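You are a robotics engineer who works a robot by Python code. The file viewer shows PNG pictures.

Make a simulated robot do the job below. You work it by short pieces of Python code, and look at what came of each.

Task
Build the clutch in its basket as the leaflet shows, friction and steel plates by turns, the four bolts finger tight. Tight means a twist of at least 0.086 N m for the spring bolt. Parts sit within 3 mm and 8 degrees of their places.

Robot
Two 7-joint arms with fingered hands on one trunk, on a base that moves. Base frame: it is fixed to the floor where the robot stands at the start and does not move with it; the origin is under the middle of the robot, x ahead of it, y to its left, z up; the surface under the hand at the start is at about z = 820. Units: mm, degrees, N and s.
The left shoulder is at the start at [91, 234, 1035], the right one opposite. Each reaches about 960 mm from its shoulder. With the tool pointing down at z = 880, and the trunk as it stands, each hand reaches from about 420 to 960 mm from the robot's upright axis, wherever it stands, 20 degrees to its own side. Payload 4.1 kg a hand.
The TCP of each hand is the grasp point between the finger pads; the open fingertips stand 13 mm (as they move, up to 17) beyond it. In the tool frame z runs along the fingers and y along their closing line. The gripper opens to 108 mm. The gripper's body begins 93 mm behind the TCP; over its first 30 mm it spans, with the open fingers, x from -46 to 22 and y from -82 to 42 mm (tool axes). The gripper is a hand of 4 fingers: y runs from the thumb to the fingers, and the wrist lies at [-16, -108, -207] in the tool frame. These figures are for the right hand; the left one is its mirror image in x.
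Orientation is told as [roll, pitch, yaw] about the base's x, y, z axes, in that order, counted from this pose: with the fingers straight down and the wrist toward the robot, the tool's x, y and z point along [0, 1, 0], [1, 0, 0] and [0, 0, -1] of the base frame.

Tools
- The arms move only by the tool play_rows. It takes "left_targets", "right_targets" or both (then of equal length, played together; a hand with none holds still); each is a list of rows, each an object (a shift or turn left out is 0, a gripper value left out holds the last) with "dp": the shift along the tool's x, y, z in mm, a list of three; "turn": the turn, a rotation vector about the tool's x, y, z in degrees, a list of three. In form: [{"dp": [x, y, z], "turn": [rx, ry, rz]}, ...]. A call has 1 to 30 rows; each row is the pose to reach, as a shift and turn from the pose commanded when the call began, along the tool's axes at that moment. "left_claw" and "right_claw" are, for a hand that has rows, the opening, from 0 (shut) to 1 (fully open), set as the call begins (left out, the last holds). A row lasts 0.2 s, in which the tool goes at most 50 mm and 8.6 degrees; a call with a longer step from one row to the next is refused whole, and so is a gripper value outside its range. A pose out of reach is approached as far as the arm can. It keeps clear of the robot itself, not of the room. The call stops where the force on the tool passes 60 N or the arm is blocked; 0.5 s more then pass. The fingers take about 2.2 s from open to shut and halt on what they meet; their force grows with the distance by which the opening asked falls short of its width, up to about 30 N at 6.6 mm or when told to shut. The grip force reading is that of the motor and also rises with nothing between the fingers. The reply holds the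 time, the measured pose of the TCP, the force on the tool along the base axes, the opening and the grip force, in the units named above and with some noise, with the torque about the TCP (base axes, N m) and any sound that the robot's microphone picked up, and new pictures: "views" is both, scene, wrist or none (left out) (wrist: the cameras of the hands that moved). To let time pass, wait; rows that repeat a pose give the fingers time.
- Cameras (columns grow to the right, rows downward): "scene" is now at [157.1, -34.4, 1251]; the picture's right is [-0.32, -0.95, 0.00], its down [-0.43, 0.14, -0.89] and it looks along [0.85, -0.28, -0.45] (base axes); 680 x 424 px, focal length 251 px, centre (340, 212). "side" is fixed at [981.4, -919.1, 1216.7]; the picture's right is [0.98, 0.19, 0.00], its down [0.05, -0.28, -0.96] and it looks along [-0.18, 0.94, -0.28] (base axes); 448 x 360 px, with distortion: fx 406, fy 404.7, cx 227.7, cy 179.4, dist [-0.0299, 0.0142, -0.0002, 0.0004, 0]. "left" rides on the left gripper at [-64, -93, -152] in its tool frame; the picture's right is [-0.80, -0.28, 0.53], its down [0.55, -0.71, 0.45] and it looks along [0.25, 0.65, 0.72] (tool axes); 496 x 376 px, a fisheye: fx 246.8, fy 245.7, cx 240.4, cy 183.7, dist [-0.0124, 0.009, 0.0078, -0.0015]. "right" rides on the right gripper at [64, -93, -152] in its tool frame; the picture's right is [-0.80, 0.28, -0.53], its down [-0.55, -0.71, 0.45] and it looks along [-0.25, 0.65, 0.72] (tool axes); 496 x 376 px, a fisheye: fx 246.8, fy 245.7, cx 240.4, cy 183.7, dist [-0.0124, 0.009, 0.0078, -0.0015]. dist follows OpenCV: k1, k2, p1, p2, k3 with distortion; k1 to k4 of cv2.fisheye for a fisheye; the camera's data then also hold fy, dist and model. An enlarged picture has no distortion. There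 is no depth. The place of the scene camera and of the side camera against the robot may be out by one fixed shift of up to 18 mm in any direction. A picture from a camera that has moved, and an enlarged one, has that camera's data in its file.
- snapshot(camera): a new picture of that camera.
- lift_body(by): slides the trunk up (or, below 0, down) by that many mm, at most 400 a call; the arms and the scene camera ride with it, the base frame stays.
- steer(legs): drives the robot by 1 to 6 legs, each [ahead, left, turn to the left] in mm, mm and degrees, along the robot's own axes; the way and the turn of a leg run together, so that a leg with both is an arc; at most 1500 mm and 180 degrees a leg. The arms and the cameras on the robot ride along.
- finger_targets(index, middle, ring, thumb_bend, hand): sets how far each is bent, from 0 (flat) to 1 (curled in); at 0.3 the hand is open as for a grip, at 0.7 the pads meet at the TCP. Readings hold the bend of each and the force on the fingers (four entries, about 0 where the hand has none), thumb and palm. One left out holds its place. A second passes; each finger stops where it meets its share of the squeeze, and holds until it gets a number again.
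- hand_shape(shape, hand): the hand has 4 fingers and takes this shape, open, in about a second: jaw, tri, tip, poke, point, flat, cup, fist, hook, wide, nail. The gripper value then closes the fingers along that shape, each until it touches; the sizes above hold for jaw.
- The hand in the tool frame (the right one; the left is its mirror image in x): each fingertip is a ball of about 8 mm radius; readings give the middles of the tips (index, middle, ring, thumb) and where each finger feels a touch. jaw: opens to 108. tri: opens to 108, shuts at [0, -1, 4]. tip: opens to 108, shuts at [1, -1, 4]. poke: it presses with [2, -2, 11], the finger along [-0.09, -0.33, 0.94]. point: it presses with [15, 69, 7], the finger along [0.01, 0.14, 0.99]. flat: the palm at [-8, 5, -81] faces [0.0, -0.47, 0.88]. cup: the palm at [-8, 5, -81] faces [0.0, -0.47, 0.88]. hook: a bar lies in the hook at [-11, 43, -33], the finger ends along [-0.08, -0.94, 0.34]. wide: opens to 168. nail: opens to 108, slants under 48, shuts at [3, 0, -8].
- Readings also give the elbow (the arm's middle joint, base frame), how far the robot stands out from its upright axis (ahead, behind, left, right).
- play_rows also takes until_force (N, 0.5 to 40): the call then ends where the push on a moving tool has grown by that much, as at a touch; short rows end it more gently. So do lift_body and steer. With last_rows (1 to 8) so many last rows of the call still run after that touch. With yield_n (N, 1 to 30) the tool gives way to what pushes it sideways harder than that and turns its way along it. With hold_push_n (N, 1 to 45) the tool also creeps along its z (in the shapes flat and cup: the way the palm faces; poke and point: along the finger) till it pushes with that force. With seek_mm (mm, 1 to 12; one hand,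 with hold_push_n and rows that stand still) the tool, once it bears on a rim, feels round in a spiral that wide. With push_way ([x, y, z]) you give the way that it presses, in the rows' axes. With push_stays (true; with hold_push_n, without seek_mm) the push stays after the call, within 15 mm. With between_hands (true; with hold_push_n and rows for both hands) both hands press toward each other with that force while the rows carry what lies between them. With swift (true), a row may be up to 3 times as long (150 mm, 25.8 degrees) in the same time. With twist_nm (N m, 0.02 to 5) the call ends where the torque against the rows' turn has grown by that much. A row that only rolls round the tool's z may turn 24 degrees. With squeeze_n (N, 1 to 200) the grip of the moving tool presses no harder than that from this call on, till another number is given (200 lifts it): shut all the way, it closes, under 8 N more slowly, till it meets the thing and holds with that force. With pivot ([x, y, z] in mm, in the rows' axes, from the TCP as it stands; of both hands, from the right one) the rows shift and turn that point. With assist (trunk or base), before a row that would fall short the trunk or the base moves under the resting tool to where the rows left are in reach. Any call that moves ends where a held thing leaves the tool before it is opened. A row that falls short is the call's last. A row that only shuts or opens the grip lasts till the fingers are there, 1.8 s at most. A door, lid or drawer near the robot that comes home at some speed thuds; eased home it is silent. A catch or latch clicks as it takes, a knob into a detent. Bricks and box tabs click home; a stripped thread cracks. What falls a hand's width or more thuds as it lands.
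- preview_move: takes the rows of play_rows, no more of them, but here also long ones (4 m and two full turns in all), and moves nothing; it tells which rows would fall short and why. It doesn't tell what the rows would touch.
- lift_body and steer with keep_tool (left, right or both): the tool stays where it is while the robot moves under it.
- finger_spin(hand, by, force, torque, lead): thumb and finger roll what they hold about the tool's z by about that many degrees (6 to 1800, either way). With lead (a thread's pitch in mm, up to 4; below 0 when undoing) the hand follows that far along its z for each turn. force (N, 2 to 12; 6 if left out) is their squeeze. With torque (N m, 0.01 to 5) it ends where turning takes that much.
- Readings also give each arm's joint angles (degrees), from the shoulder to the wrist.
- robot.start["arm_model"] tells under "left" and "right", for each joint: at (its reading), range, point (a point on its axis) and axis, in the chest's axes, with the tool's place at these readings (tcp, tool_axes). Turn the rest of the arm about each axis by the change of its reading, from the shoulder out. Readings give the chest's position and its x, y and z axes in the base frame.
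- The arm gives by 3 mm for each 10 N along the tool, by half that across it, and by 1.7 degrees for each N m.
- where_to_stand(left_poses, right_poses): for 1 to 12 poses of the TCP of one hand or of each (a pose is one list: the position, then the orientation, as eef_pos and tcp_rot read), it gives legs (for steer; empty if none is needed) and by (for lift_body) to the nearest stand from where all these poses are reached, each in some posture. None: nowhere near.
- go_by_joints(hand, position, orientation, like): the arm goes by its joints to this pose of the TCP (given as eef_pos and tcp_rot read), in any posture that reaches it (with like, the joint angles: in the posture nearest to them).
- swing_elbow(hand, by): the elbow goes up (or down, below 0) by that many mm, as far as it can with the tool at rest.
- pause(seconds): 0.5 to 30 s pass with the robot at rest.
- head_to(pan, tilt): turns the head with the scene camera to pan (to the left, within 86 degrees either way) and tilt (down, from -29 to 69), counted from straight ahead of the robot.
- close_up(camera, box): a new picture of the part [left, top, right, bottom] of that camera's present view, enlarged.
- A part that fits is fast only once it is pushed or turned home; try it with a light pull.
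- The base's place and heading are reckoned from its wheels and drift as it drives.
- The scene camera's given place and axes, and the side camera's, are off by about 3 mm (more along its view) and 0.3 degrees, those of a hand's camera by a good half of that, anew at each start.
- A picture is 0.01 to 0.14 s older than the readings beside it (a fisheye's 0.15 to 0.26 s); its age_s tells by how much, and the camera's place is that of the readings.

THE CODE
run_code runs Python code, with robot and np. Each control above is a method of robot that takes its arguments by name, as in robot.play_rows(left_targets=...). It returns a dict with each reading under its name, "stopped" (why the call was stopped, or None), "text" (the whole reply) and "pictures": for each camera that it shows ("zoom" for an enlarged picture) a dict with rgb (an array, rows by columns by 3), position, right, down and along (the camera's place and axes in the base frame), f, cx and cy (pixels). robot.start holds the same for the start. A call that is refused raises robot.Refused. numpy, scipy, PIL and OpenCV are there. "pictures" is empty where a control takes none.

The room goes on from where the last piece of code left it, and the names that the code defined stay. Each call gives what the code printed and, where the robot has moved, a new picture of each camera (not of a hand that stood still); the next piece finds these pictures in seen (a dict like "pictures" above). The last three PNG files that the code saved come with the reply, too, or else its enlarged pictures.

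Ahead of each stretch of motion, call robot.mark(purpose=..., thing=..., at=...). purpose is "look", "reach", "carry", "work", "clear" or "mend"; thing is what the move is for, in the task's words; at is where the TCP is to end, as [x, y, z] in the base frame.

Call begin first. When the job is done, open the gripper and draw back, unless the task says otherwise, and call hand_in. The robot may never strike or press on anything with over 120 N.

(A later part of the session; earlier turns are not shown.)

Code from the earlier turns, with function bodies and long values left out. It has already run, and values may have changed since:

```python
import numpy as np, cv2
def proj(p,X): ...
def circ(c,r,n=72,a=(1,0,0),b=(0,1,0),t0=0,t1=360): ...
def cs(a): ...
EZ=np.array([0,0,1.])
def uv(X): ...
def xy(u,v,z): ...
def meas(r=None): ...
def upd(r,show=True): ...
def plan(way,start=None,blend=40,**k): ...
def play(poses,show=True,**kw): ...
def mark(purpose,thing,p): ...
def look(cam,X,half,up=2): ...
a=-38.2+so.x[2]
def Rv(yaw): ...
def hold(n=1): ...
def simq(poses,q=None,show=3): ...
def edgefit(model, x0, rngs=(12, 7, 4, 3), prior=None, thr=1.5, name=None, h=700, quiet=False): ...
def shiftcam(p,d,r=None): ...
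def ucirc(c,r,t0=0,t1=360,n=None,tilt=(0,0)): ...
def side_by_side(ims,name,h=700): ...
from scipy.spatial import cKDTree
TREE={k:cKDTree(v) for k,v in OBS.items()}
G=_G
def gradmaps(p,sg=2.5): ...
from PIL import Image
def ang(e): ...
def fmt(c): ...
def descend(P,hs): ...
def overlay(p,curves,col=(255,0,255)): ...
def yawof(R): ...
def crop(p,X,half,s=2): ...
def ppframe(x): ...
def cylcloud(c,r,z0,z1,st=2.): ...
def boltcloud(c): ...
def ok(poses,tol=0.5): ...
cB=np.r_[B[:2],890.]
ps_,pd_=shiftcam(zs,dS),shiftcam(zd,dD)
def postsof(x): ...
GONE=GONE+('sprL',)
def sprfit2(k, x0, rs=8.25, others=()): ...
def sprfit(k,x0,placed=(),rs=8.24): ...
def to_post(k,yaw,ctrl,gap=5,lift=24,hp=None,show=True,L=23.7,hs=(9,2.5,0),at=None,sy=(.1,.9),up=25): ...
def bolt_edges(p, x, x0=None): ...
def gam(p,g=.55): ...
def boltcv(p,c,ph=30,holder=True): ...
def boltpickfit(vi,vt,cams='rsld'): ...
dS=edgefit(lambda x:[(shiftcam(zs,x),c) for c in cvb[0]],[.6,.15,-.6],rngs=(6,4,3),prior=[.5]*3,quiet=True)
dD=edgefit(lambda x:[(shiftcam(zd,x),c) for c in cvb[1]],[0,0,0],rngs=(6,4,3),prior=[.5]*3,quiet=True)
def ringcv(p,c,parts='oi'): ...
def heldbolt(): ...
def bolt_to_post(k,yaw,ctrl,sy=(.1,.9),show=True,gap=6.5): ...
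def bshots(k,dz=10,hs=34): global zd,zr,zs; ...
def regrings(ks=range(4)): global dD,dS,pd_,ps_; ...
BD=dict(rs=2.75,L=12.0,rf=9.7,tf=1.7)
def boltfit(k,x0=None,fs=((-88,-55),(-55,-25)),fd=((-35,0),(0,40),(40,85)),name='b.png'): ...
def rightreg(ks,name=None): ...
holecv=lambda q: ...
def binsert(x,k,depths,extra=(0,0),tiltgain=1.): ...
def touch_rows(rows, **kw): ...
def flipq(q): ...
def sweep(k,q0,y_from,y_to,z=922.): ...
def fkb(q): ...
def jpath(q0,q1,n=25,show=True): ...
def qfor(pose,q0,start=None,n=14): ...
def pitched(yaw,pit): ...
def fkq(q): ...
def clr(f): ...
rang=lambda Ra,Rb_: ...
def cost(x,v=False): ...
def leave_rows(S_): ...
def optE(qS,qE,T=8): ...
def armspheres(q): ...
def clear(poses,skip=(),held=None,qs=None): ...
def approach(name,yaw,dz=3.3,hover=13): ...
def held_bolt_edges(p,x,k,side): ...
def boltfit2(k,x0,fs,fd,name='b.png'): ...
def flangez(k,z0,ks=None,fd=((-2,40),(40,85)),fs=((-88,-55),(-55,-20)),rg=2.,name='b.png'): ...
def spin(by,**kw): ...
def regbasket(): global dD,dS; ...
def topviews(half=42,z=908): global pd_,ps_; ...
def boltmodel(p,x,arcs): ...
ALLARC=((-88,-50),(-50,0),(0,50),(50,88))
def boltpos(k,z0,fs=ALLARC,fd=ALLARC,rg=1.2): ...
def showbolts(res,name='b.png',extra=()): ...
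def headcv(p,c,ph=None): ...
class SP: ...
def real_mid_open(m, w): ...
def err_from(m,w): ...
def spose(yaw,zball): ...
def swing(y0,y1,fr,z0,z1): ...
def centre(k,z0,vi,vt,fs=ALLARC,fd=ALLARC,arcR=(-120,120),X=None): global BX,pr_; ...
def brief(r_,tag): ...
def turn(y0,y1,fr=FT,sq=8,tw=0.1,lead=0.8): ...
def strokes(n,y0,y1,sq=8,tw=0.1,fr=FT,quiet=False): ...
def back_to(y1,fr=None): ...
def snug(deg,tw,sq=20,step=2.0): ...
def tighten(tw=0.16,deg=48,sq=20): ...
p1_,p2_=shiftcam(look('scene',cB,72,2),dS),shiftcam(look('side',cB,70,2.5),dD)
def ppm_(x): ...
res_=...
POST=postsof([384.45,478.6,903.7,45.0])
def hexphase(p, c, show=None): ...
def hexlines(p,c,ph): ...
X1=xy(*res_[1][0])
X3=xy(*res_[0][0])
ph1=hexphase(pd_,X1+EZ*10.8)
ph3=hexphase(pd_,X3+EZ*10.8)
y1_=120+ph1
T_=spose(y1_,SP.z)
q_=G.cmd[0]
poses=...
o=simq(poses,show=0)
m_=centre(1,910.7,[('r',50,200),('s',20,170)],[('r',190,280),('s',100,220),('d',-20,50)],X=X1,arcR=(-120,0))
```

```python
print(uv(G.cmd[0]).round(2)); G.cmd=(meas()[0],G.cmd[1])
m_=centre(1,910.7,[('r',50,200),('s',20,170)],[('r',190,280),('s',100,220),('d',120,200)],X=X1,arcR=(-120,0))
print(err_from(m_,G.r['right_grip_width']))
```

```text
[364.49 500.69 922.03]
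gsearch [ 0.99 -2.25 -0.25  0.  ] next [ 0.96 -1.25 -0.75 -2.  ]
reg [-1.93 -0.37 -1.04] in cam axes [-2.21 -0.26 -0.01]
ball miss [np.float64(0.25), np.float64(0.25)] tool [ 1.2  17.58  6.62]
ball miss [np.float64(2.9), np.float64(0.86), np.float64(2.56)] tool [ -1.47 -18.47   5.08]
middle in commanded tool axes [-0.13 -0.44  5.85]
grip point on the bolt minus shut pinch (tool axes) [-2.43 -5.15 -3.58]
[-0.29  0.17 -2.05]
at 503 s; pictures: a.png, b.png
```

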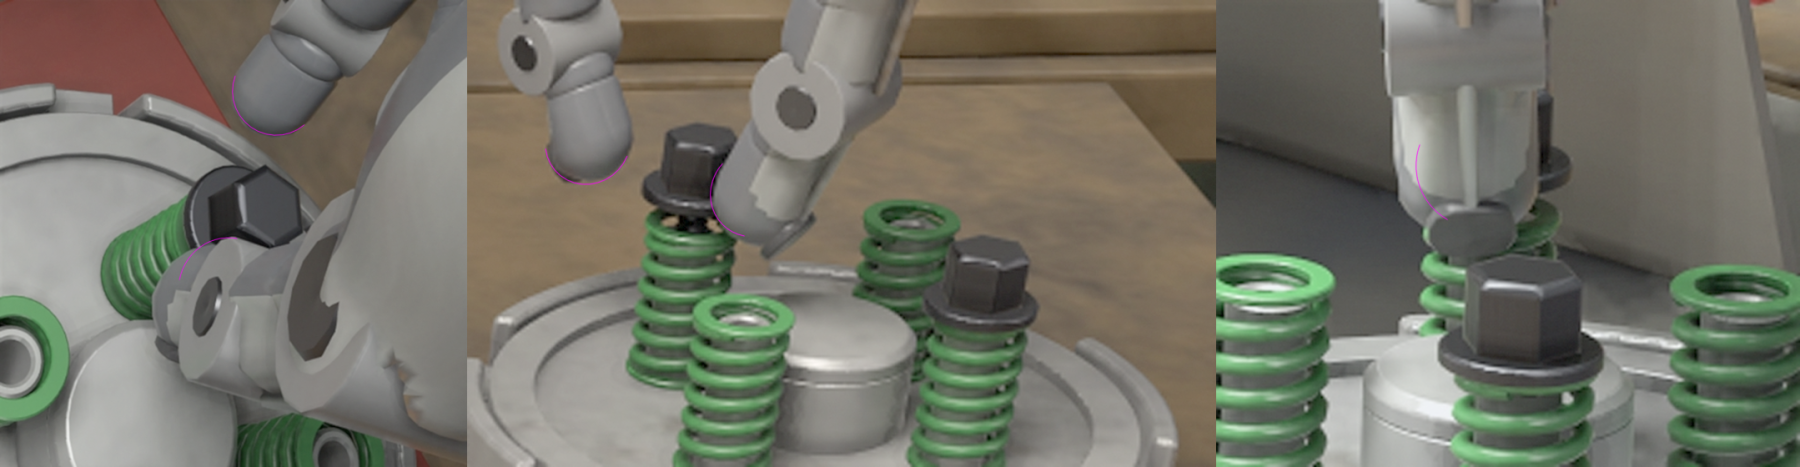

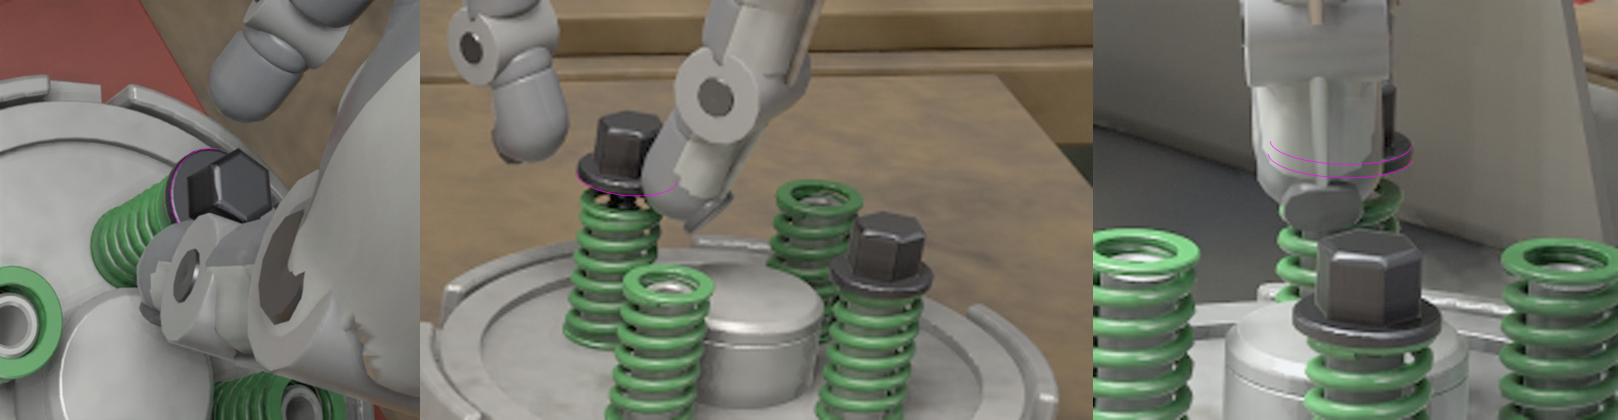

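```python
e_=err_from((0.5,-1.0,5.3),21.0); SP.e={124:e_,68:e_+np.array([.85,-.3,0])}; T_=spose(y1_,SP.z)
r=play([((G.cmd[0]+T_[0])/2+EZ*.6,T_[1]),T_],right_claw=0.17)
r=robot.pause(seconds=0.5); upd(r,show=False); print(uv(G.cmd[0]).round(2),uv(meas()[0]).round(2))
regbasket(); topviews(34,912); zr=look('right',X1+EZ*4,34,2)
m_=centre(1,910.7,[('r',50,200),('s',20,120)],[('r',190,280),('s',100,220),('d',-20,50),('d',130,200)],X=X1,arcR=(-120,0))
print(err_from(m_,G.r['right_grip_width']),e_)
```

```text
t 503.4 stop None | uv [364.01 502.12 921.5 ] rpy [  0.5    0.   124.79] F [-0.7, 1.1, 0.1] M [-0.01, 0.01, 0.04] w 20.1 ff [1.9, 0.0, 0.0, 0.0, 1.3, 0.0]
   tips [[0.9, 11.8, 2.7], [-9.8, -4.4, -55.8], [-27.3, -7.0, -63.2], [0.1, -13.5, 1.3]] q [89.0, 48.4, -67.1, 51.5, 97.2, -64.0, -8.5] elb [ 503.   86. 1077.] chest z 996.9
   >> right_touch: [[2.0, 5.7, 4.1], -, -, [-0.4, -7.1, 2.0]] | right joints allow a turn about the tool's z of: [100.0, -10.0]
[364.85 500.72 923.53] [364.07 502.04 921.7 ]
dS [ 0.9   0.25 -0.68] dD [0.01 0.03 0.14]
gsearch [ 0.95 -1.25 -0.25 -2.  ] next [ 0.9  -2.5   0.75  0.  ]
reg [-1.78 -1.35  0.88] in cam axes [-1.31 -0.33 -1.98]
ball miss [np.float64(0.13), np.float64(0.13)] tool [ 0.45 14.22  4.18]
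ball miss [np.float64(0.31), np.float64(0.57), np.float64(1.03), np.float64(0.96)] tool [  1.33 -12.57   5.12]
middle in commanded tool axes [0.89 0.82 4.65]
grip point on the bolt minus shut pinch (tool axes) [-0.22 -1.82  0.65]
[-1.05  1.47 -0.85] [-0.92 -0.36 -1.5 ]
at 504 s; pictures: scene, right, side, a.png, b.png
```

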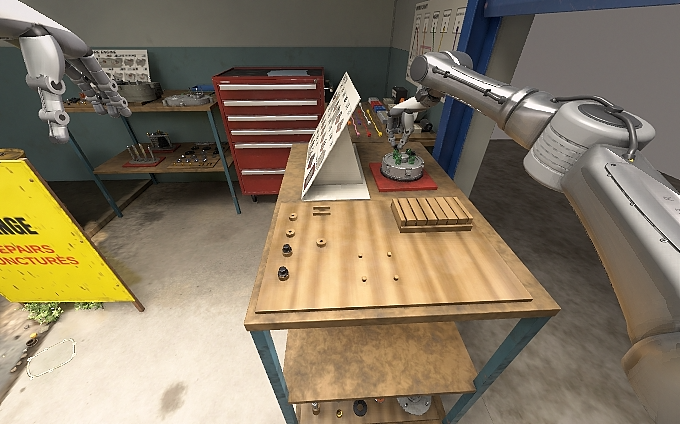

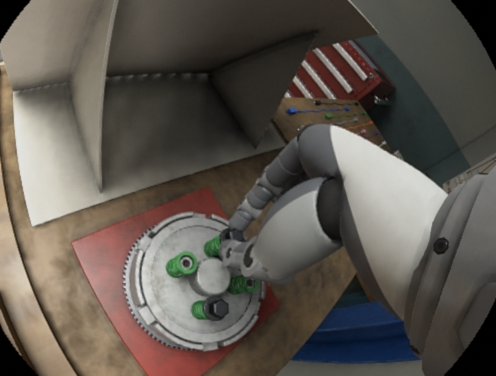

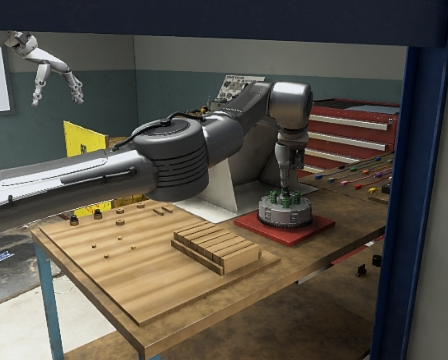

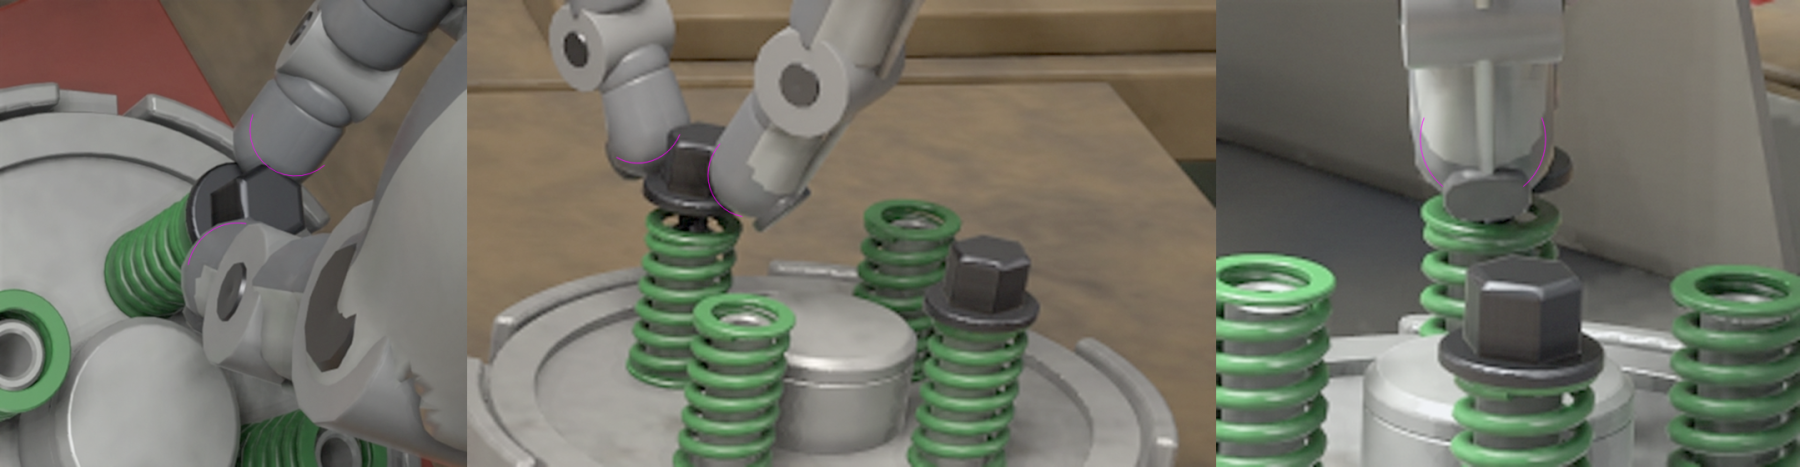

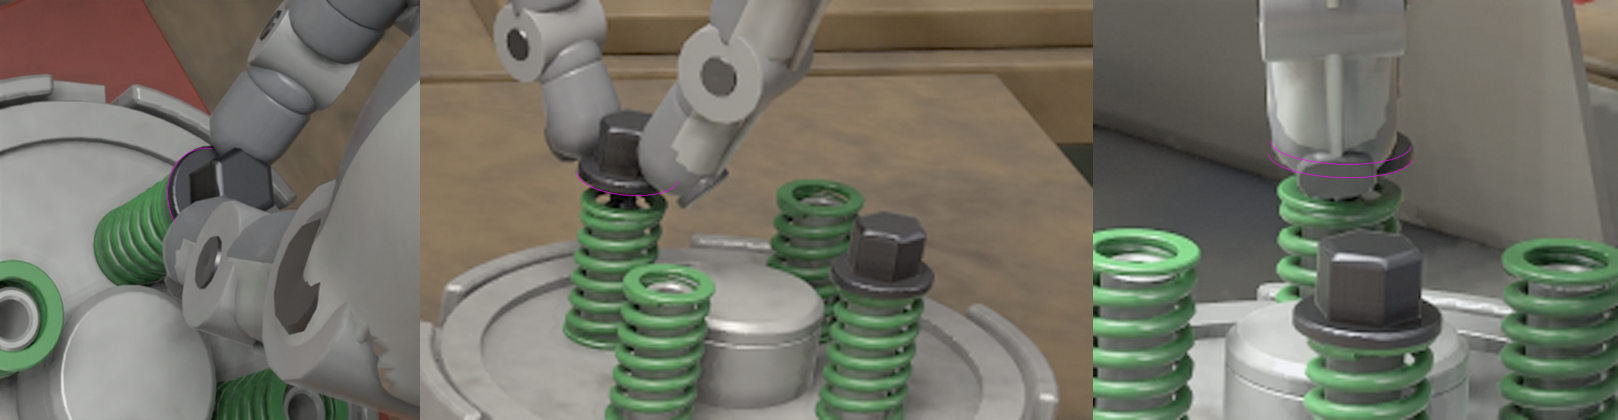

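```python
FT6=(.005,.02,.1,.36,.66,.9,1); FB6=(.004,.03,.25,.6,.88,1); SP.log=[]
def turn(y0,y1,fr,sq=8,tw=None,lead=0.8,say=False):
    z1=SP.z-lead*(y0-y1)/360; kw={} if tw is None else dict(twist_nm=tw)
    r_=play(swing(y0,y1,fr,SP.z,z1),show=False,right_claw=0,squeeze_n=sq,**kw)
    if r_['stopped']:
        y_=yawof(meas()[1]); SP.z-=lead*(y0-y_)/360; SP.turned+=y0-y_; G.cmd=spose(y_,SP.z); SP.y=y_
    else: SP.z=z1; SP.turned+=y0-y1; SP.y=y1
    tc=r_.get('right_touch'); mid=(np.array(tc[0])+np.array(tc[3]))/2 if tc and tc[0] and tc[3] else np.full(3,np.nan)
    SP.log.append(np.r_[r_['right_contact_force'],r_['right_moment'][2],r_['right_grip_width'],r_['right_finger forces'][0],mid,r_['right_elbow'][2],r_['chest position'][2],meas()[0]-G.cmd[0]])
    if say or r_['stopped']: brief(r_,'turn')
    return r_
def back_to(y1,fr,claw=0.165):
    r_=play(swing(SP.y,y1,fr,SP.z,SP.z),show=False,right_claw=claw); SP.y=y1
    if r_['stopped'] or max(r_['right_finger forces'])>.8 or 'reach' in r_['text']: brief(r_,'back')
    return r_
def strokes(n,y0,y1,ft,fb,sq=8,tw=None):
    SP.log=[]
    for i in range(n):
        r_=turn(SP.y,y1,ft,sq=sq,tw=tw); F_=np.array(r_['right_contact_force'])
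        if r_['stopped'] or r_['right_moment'][2]>0.095 or np.linalg.norm(F_)>5.5 or r_['right_finger forces'][0]<2: brief(r_,'halt'); break
        r_=back_to(y0,fb)
        if r_['stopped']: break
    L_=np.array(SP.log); print('strokes',len(L_),'t',r_['t'],'turned',round(SP.turned),'\n mean F',L_[:,:3].mean(0).round(1),'Mz',L_[:,3].round(2),'\n w',L_[:,4].round(1),'touch mid',np.nanmean(L_[:,6:9],0).round(1),'elbow z',L_[-1,9],'chest z',L_[-1,10],'reading-cmd',L_[:3,11:14].mean(0).round(1),L_[-3:,11:14].mean(0).round(1)); return r_
SP.turned=0; mark('work','spring bolt',G.cmd[0]-EZ*5)
r=strokes(14,131,69,FT6,FB6)
def check(k,z0,fs=ALLARC,fd=ALLARC,rg=1.2,name='b.png'):
    regbasket(); topviews(34,910); x,ar=boltpos(k,z0,fs,fd,rg); X=xy(*x); ph=hexphase(ps_,X+EZ*10.8); print('flats at',ph)
    side_by_side([overlay(crop(p,X+EZ*3,22,1.5),boltmodel(p,x,ar[i])+hexlines(p,X+EZ*10.8,ph)) for i,p in enumerate((ps_,pd_))],name,520); return X,ph
X1n,ph=check(1,SP.z-7.5,fs=((-88,-50),(-50,0),(0,30)),fd=((55,88),(-88,-60)))
```

```text
strokes 14 t 555.5 turned 862 
 mean F [1.2 1.  1. ] Mz [-0.03 -0.01  0.02  0.03  0.03  0.01  0.02  0.    0.04  0.02  0.02  0.   -0.01  0.01] 
 w [12.5  5.7  4.5 10.1 10.3  8.8  7.2  6.3  9.   7.3  7.4 10.   9.4  6.4] touch mid [1.  0.3 4.3] elbow z 1151.6 chest z 997.5 reading-cmd [ 0.   0.9 -1.3] [-1.3  0.8 -0.8]
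dS [ 0.88  0.31 -0.88] dD [0.03 0.03 0.13]
bolt 1 [365.29 497.   909.6 ] radius 26.31 phase 45.93, over the spring top 3.80
flats at 21.5
at 556 s; pictures: scene, right, side, b.png
```

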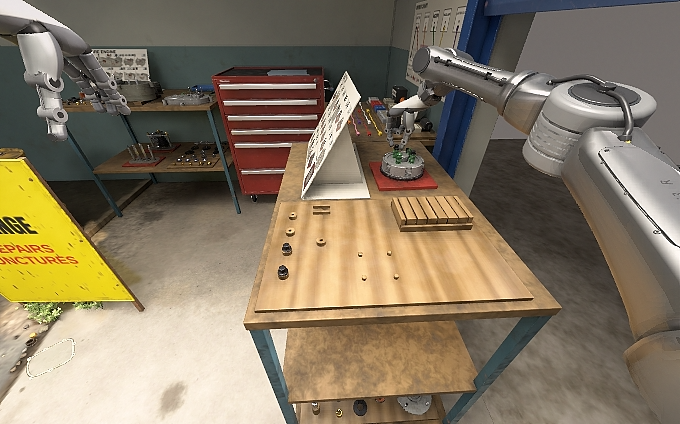

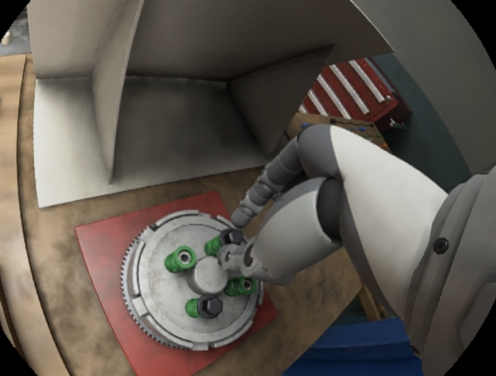

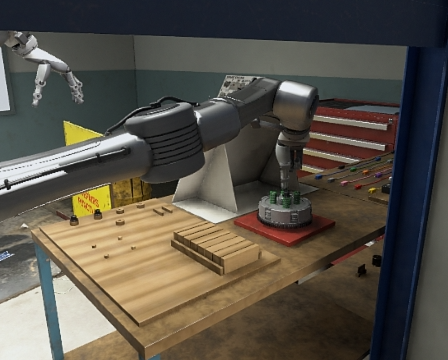

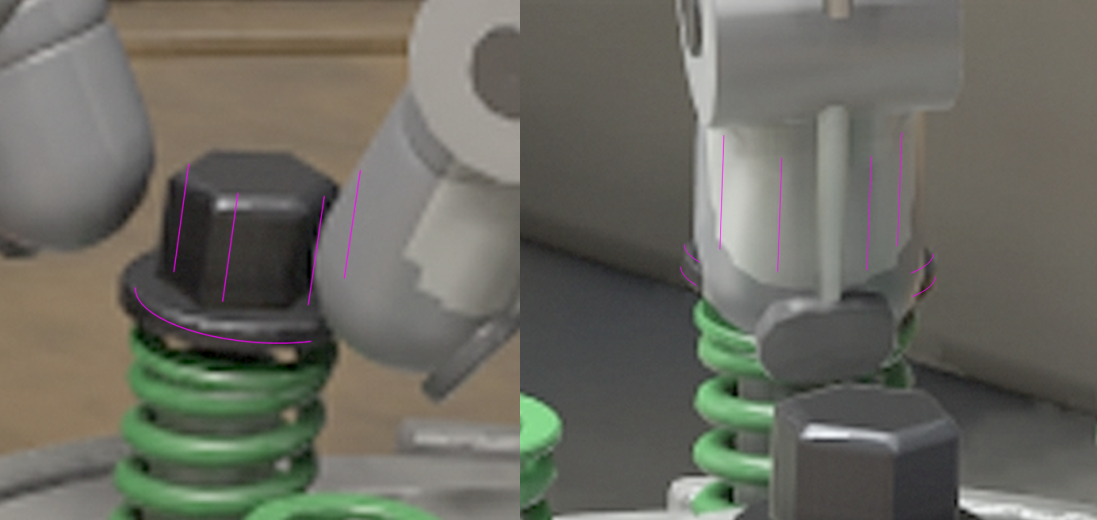

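```python
def boltz(k,z0,right=False,name='b.png',rg=1.6,fresh=True):
    if fresh: regbasket(); topviews(34,910)
    p=ps_; A0=ang(p['position']-POST[k]); lat=cs(a+A0+90); gx,gy=gradmaps(p,2.5); best=[]
    def cvs__(c,ph):
        vs=[c+EZ*10.55+6.6*cs(a+ph+30+60*j) for j in range(7)]; out=[np.linspace(vs[j]*.85+vs[j+1]*.15,vs[j]*.15+vs[j+1]*.85,7) for j in range(6) if abs((ph+60+60*j-A0+180)%360-180)>115]
        out+=[ucirc(c,9.55,A0+t,A0+t+28,7) for t in (-88,-60,-30)+((0,30,60) if right else ())]+[ucirc(c+EZ*1.6,9.5,A0-125,A0-92,7)]
        return out
    for ph in range(0,60,6):
        cv=cvs__(np.r_[POST[k][:2],z0],ph); X=np.vstack(cv); Tn=np.vstack([np.gradient(c,axis=0) for c in cv]); q=proj(p,X); t=proj(p,X+.01*Tn)-q; t/=np.linalg.norm(t,axis=1)[:,None]; Jl,Jz=proj(p,X+lat)-q,proj(p,X+EZ)-q
        for dl in np.arange(-1.5,1.51,.1):
            for dz_ in np.arange(-rg,rg,.05):
                qq=np.round(q+dl*Jl+dz_*Jz).astype(int); gn=np.linalg.norm(gx[qq[:,1],qq[:,0]]*t[:,1:]-gy[qq[:,1],qq[:,0]]*t[:,:1],axis=1); best.append((np.minimum(gn,9).mean(),ph,dl,dz_))
    _,ph,dl,dz_=max(best); X=np.r_[POST[k][:2],z0+dz_]+lat*dl; ph2=hexphase(p,X+EZ*10.8)
    side_by_side([overlay(crop(p,X+EZ*3,20,1.5),cvs__(X,ph)+hexlines(p,X+EZ*10.8,ph2)),crop(pd_,X+EZ*3,20,1.5)['rgb']],name,440)
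    print('bolt',k,'flange z %.2f, over the spring top %.2f, sideways %.2f, flats at %d / %.1f'%(X[2],X[2]-905.8,dl,ph,ph2)); return X,ph2
X3c,_=boltz(3,905.8,right=True,name='a.png',fresh=False)
X1n,ph=boltz(1,SP.z-7.5,fresh=False); print(SP.z-7.5)
```

```text
bolt 3 flange z 905.70, over the spring top -0.10, sideways -0.40, flats at 54 / 58.5
bolt 1 flange z 908.31, over the spring top 2.51, sideways -0.30, flats at 24 / 36.0
908.8139710390534
at 556 s; pictures: a.png, b.png
```

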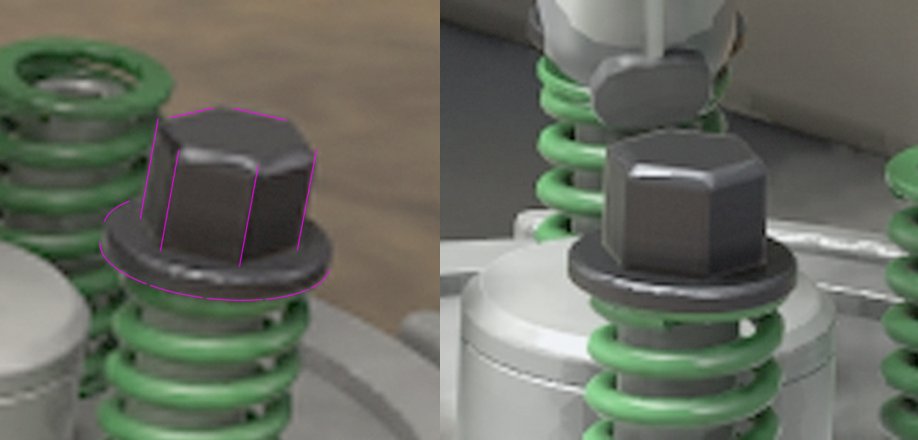

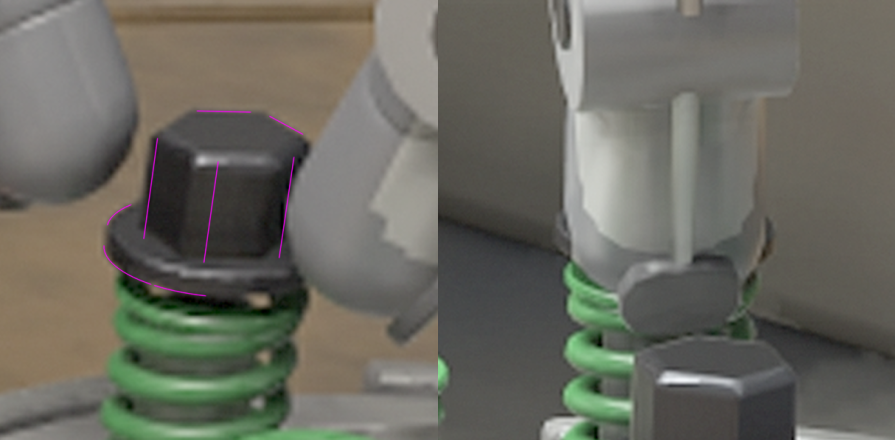

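```python
SP.e[68]=SP.e[68]-0.6*Rv(69)[:,1]; SP.z-=0.2
r=strokes(14,131,69,FT6,FB6)
X1n,ph=boltz(1,SP.z-7.7); print(SP.z-7.5, G.r['right_joint angles'])
```

```text
strokes 14 t 612.1 turned 1730 
 mean F [ 0.6 -0.2  0.4] Mz [-0.02  0.05  0.04  0.01  0.01  0.01  0.04  0.    0.02  0.01  0.03  0.02  0.01  0.  ] 
 w [ 7.2  3.7  7.1  6.4  7.8 10.9 10.2 10.   9.3  6.1  8.1  6.3  5.4 10.4] touch mid [ 1.  -0.4  4. ] elbow z 1183.4 chest z 996.5 reading-cmd [-2.4  1.1 -0.5] [-0.   1.8 -0.6]
dS [ 0.99  0.28 -0.62] dD [0.03 0.03 0.14]
bolt 1 flange z 906.24, over the spring top 0.44, sideways -0.50, flats at 24 / 29.5
906.6850821501652 [96.7, 46.9, -85.9, 43.2, 120.2, -60.0, -24.2]
at 612 s; pictures: scene, side, b.png
```

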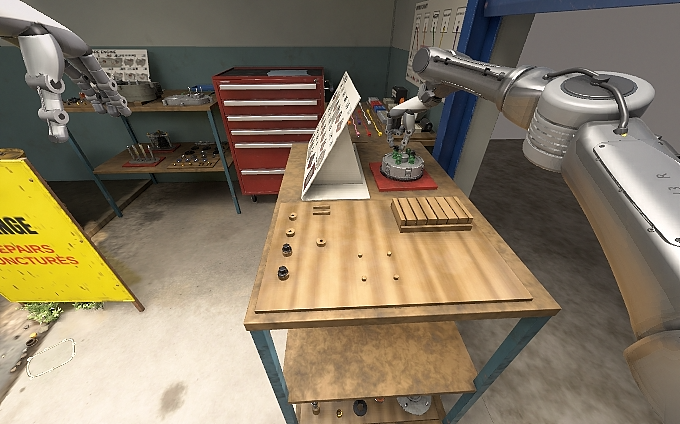

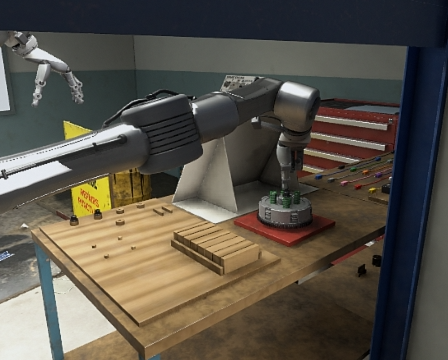

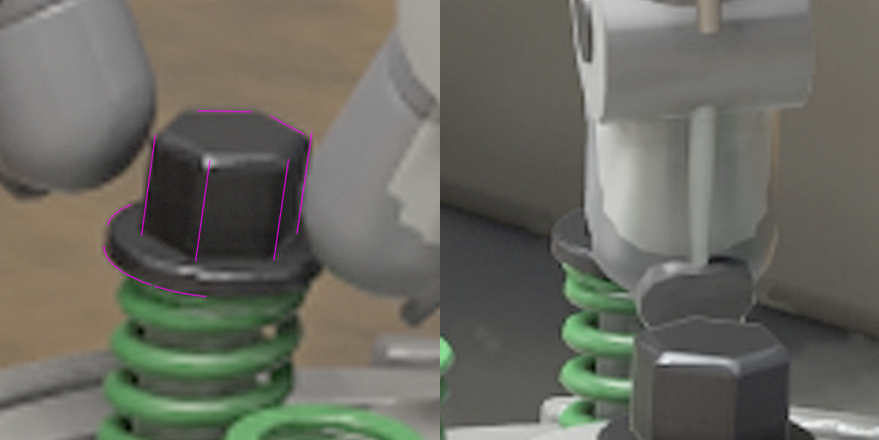

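```python
zr=look('right',X1n+EZ*4,34,2)
Xa=np.r_[(X1n[:2]+POST[1][:2])/2,X1n[2]]
m_=centre(1,906.3,[('r',50,200),('s',0,110)],[('r',190,280),('s',100,220),('d',-20,50),('d',130,200)],X=Xa,arcR=(-120,0))
print(err_from(m_,G.r['right_grip_width']),SP.e,uv(Xa),uv(SP.axis))
```

```text
gsearch [ 1.   -1.75 -1.75 -2.  ] next [ 0.99 -2.25 -0.5   2.  ]
reg [-2.57 -1.1   1.15] in cam axes [-1.76 -1.34 -2.06]
ball miss [np.float64(0.15), np.float64(0.15)] tool [ 1.47 15.87  4.64]
ball miss [np.float64(0.35), np.float64(0.23), np.float64(1.76), np.float64(1.51)] tool [  0.14 -16.41   4.65]
middle in commanded tool axes [ 0.8  -0.27  4.64]
grip point on the bolt minus shut pinch (tool axes) [ 0.04 -0.51  1.11]
[-1.1   0.25 -0.84] {124: array([-0.92, -0.36, -1.5 ]), 68: array([-0.58, -0.98, -1.5 ])} [364.41 498.47 906.24] [364.62 498.5  910.73]
at 612 s; pictures: a.png, b.png
```

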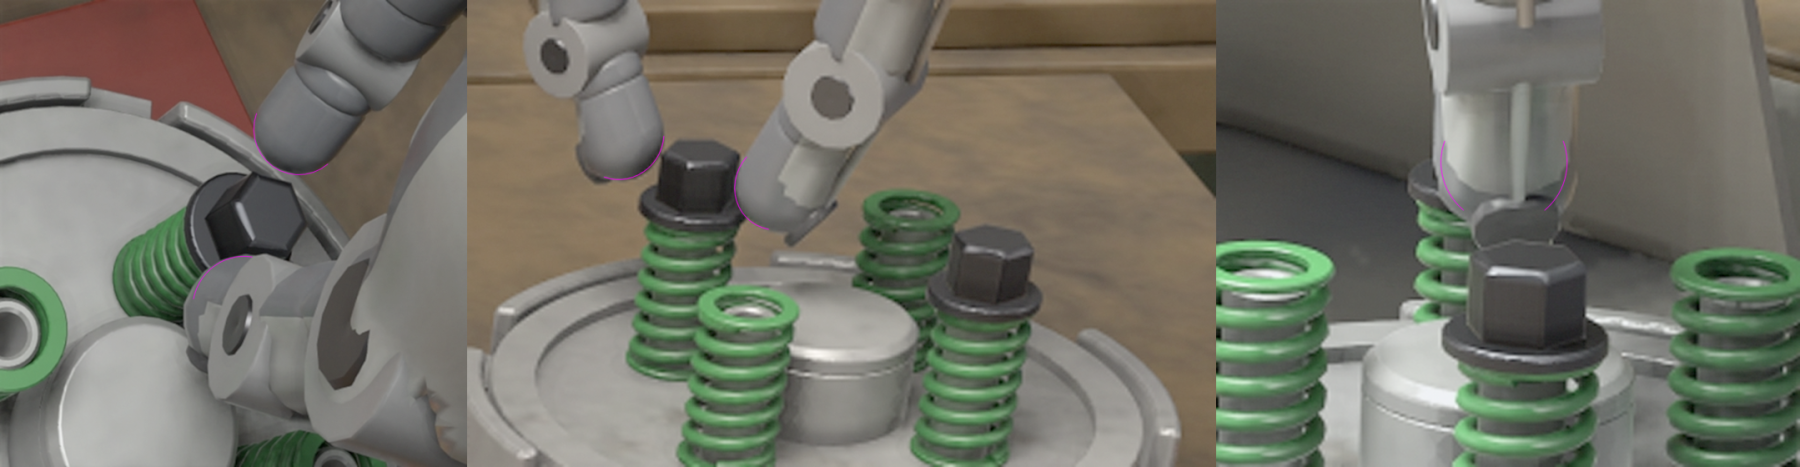

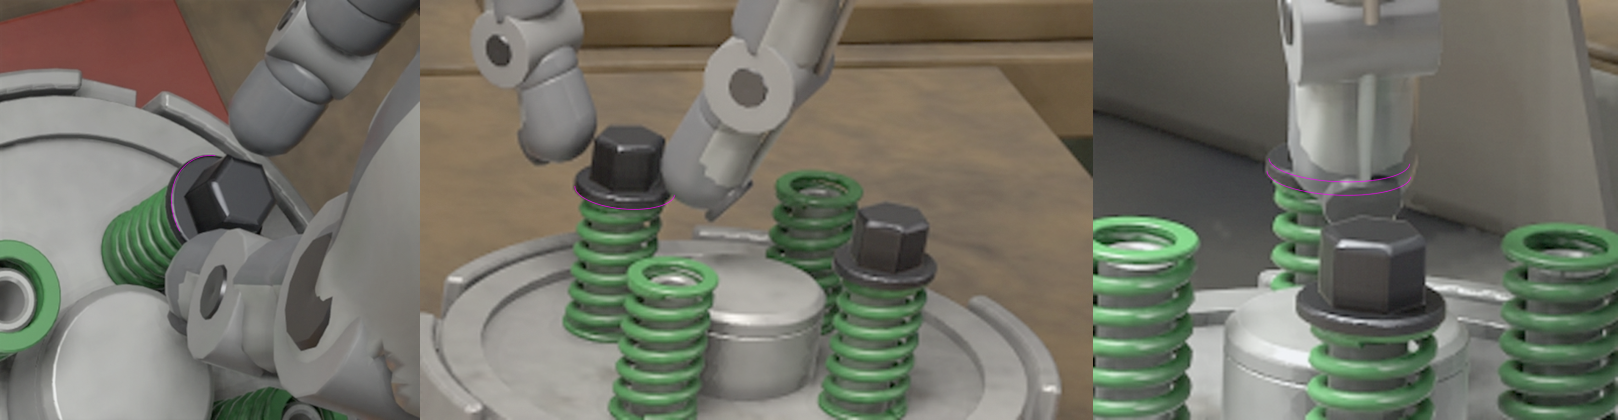

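```python
SP.e={124:np.array([-1.0,0.0,-.84]),68:np.array([-.65,-.8,-.84])}; SP.z=X1n[2]+7.45
r=strokes(7,131,69,FT6,FB6,sq=10,tw=0.07)
print(SP.y); regbasket(); topviews(34,910)
zr=look('right',X1n+EZ*4,22,2)
side_by_side([crop(p,X1n+EZ*3,22,1.5)['rgb'] for p in (ps_,pd_)]+[gam(zr,.6)['rgb']],'a.png',480)
```

```text
halt t 630.7 yaw 69 F [-2.8, 6.8, 2.5] Mz 0.03 w 10.6 ff 10.2/6.6 elb z 1184 q6 -51  
strokes 5 t 630.7 turned 2040 
 mean F [-0.3  1.6  0.9] Mz [-0.01  0.02  0.07  0.06  0.03] 
 w [10.   8.2  6.4  8.6 10.6] touch mid [ 0.3 -0.4  4. ] elbow z 1183.7 chest z 995.7 reading-cmd [-0.4  0.9  0.1] [-2.3  2.2  0.7]
69
dS [ 0.83  0.25 -0.59] dD [0.   0.01 0.02]
at 631 s; pictures: scene, right, side, a.png
```

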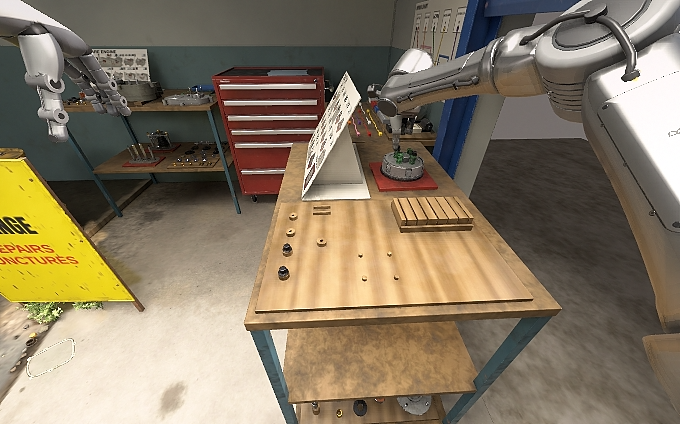

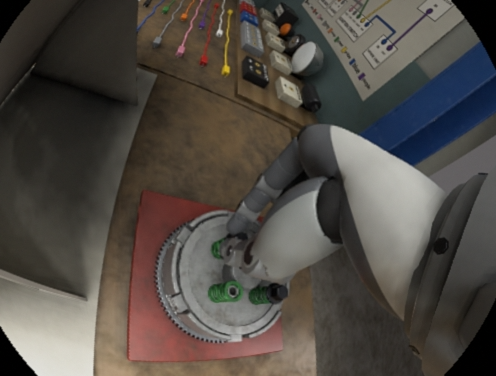

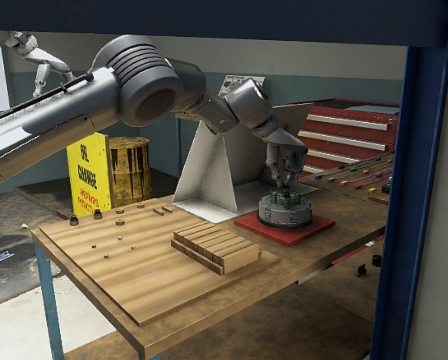

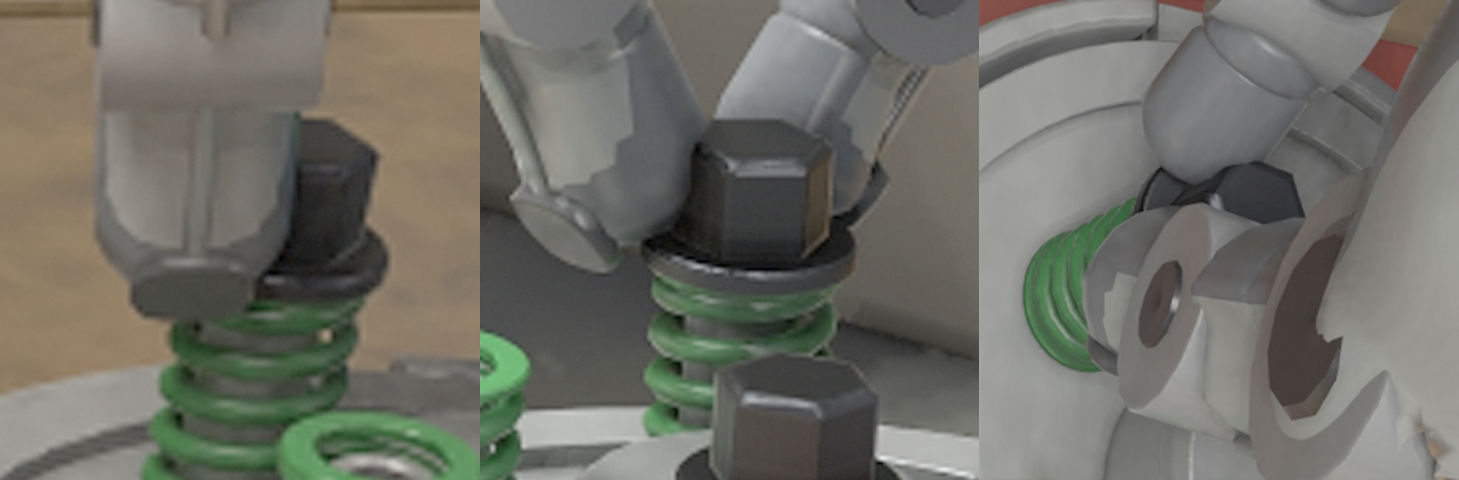

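```python
mark('mend','spring bolt',G.cmd[0])
r=play(hold(2),right_claw=0.19); print('measured',uv(meas()[0]).round(2),'commanded',uv(G.cmd[0]).round(2))
regbasket(); topviews(34,910); zr=look('right',X1n+EZ*4,26,2)
side_by_side([crop(p,X1n+EZ*3,26,1.5)['rgb'] for p in (ps_,pd_)]+[gam(zr,.6)['rgb']],'a.png',480)
```

```text
t 633.5 stop None | uv [363.27 501.44 919.6 ] rpy [ 0.6   0.2  69.29] F [0.9, 1.0, 0.2] M [0.05, -0.01, -0.02] w 21.5 ff [0.0, 0.1, 0.1, 0.1, 0.1, 0.1]
   tips [[1.2, 18.2, 4.0], [-9.4, -3.7, -50.6], [-26.9, -7.9, -59.6], [-1.4, -18.9, 3.4]] q [112.2, 44.7, -123.2, 66.1, 96.6, -51.3, 70.3] elb [ 448.   65. 1181.] chest z 995.9
   >> right_mean force: [-0.55, 1.43, 0.18] | right joints allow a turn about the tool's z of: [40.0, -60.0]
measured [363.27 501.44 919.6 ] commanded [365.65 500.54 917.64]
dS [ 0.95  0.28 -0.66] dD [0.03 0.04 0.09]
at 634 s; pictures: scene, right, side, a.png
```

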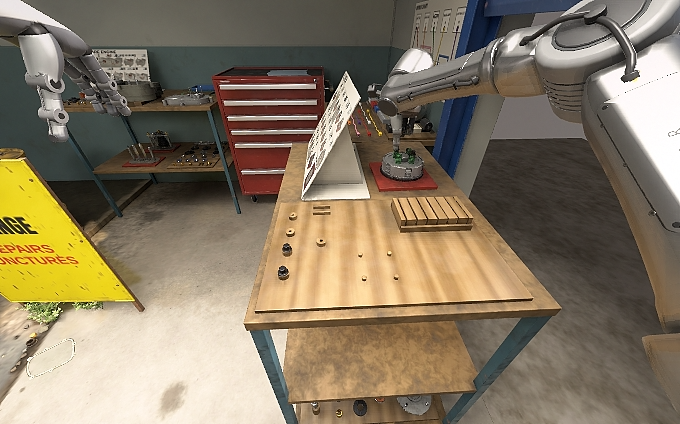

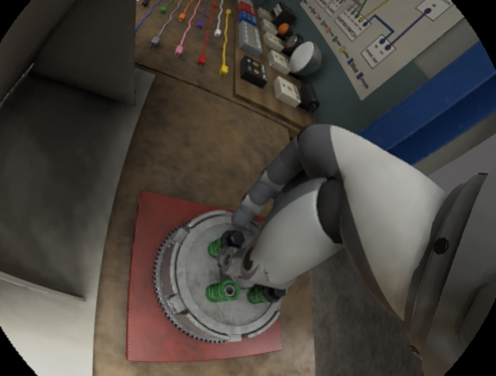

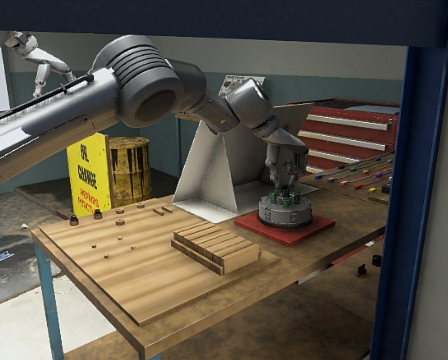

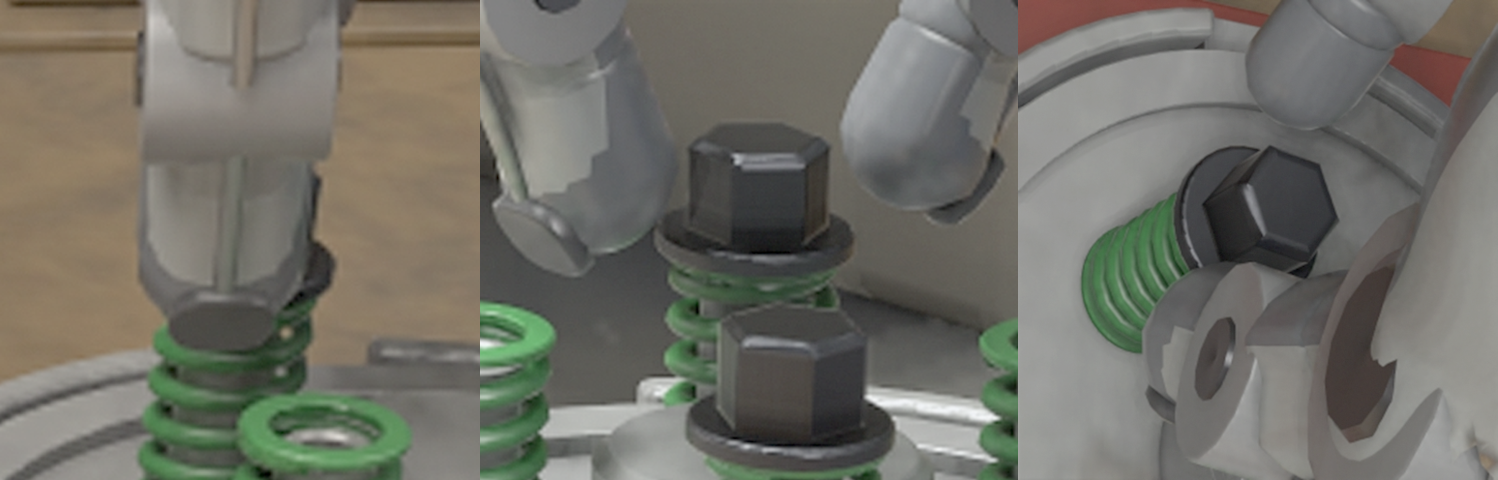

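```python
def hexfit(k,z0,p,fixph=None,name=None,arcs=(-88,-60,-30,0,30,60)):
    # heading of the flats from the head's outline and upright edges in one view
    A0=ang(p['position']-POST[k]); lat=cs(a+A0+90); gx,gy=gradmaps(p,2.); best=[]
    def cvs__(c,ph):
        vs=[c+EZ*10.55+6.6*cs(a+ph+30+60*j) for j in range(7)]; out=[np.linspace(vs[j]*.85+vs[j+1]*.15,vs[j]*.15+vs[j+1]*.85,7) for j in range(6) if abs((ph+60+60*j-A0+180)%360-180)>115]
        ds=[(ph+30+60*j-A0+180)%360-180 for j in range(6)]
        out+=[np.linspace(v+EZ*9,v+EZ*3,7) for j in range(6) for v in [c+6.8*cs(a+ph+30+60*j)] if abs(ds[j])<=120 and (abs(ds[j])<60 or abs(np.sin(np.radians(ds[j])))>=.866)]
        return out+[ucirc(c,9.55,A0+t,A0+t+28,7) for t in arcs]
    for ph in np.arange(0,60,1.):
        cv=cvs__(np.r_[POST[k][:2],z0],ph); X=np.vstack(cv); Tn=np.vstack([np.gradient(c,axis=0) for c in cv]); q=proj(p,X); t=proj(p,X+.01*Tn)-q; t/=np.linalg.norm(t,axis=1)[:,None]; Jl,Jz=proj(p,X+lat)-q,proj(p,X+EZ)-q
        for dl in np.arange(-1.4,1.41,.07):
            for dz_ in np.arange(-.6,.61,.1):
                qq=np.round(q+dl*Jl+dz_*Jz).astype(int); gn=np.linalg.norm(gx[qq[:,1],qq[:,0]]*t[:,1:]-gy[qq[:,1],qq[:,0]]*t[:,:1],axis=1); best.append((np.minimum(gn,6).mean(),ph,dl,dz_))
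    _,ph,dl,dz_=max(best); X=np.r_[POST[k][:2],z0+dz_]+lat*dl; print('bolt',k,'flats at',ph,'flange z %.2f sideways %.2f'%(X[2],dl))
    return X,ph,overlay(crop(p,X+EZ*5,16,2),cvs__(X,ph))
Xa,ph,im1=hexfit(1,905.8,pd_); Xb,phb,im2=hexfit(3,905.8,pd_); Xc,phc,im3=hexfit(3,905.8,ps_)
side_by_side([im1,im2,im3],'a.png',440)
```

```text
bolt 1 flats at 22.0 flange z 905.90 sideways 0.28
bolt 3 flats at 58.0 flange z 905.90 sideways -0.07
bolt 3 flats at 56.0 flange z 906.10 sideways -0.42
at 634 s; pictures: a.png
```

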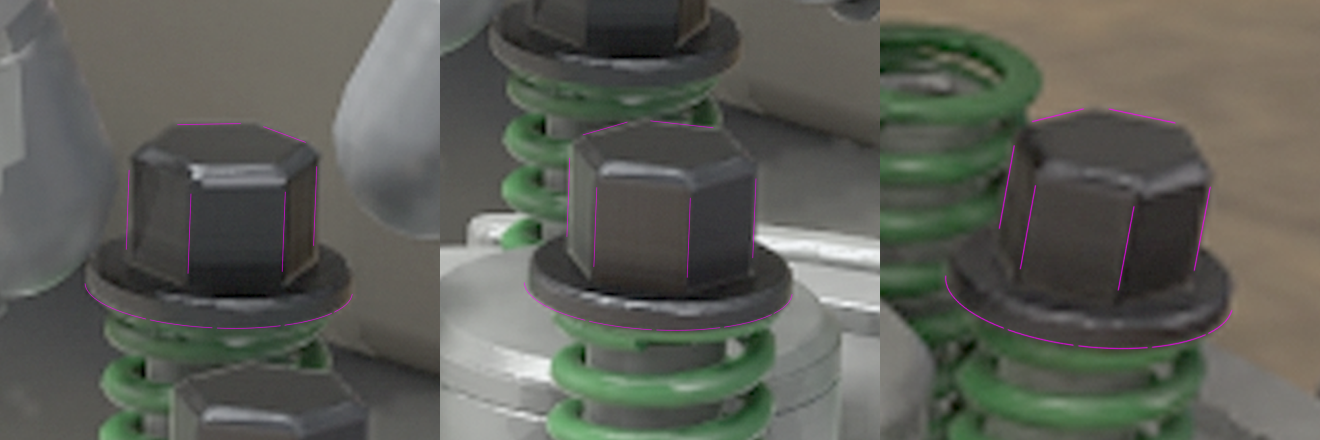

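```python
SP.axis=np.r_[(Xa[:2]+POST[1][:2])/2,Xa[2]]; SP.z=905.85+7.4
mark('work','spring bolt',G.cmd[0])
r=back_to(93,(.3,.75,1),claw=0.19); print('measured-commanded',(meas()[0]-G.cmd[0]).round(2),G.r['right_grip_width'])
regbasket(); topviews(34,910); zr=look('right',SP.axis+EZ*4,34,2)
m_=centre(1,905.9,[('r',50,200),('s',80,170),('d',20,110)],[('r',190,280),('s',110,200),('d',-20,60)],X=SP.axis,arcR=(-120,0))
print(err_from(m_,G.r['right_grip_width']),SP.e)
```

```text
measured-commanded [ 0.6   0.93 -0.49] 21.5
dS [ 0.87  0.15 -0.77] dD [0.03 0.04 0.11]
gsearch [ 1.    0.25 -1.5  -2.  ] next [ 1.  -1.  -1.5  0. ]
reg [-1.1   0.79  2.27] in cam axes [ 0.13 -1.79 -1.93]
ball miss [np.float64(0.41), np.float64(0.62), np.float64(0.37)] tool [ 0.26 17.93  5.33]
ball miss [np.float64(1.28), np.float64(1.83), np.float64(1.08)] tool [ -1.79 -18.34   3.3 ]
middle in commanded tool axes [-0.76 -0.2   4.31]
grip point on the bolt minus shut pinch (tool axes) [ 0.77 -1.21  0.18]
[ 0.51  0.14 -0.51] {124: array([-1.  ,  0.  , -0.84]), 68: array([-0.65, -0.8 , -0.84])}
at 635 s; pictures: scene, right, side, a.png, b.png
```

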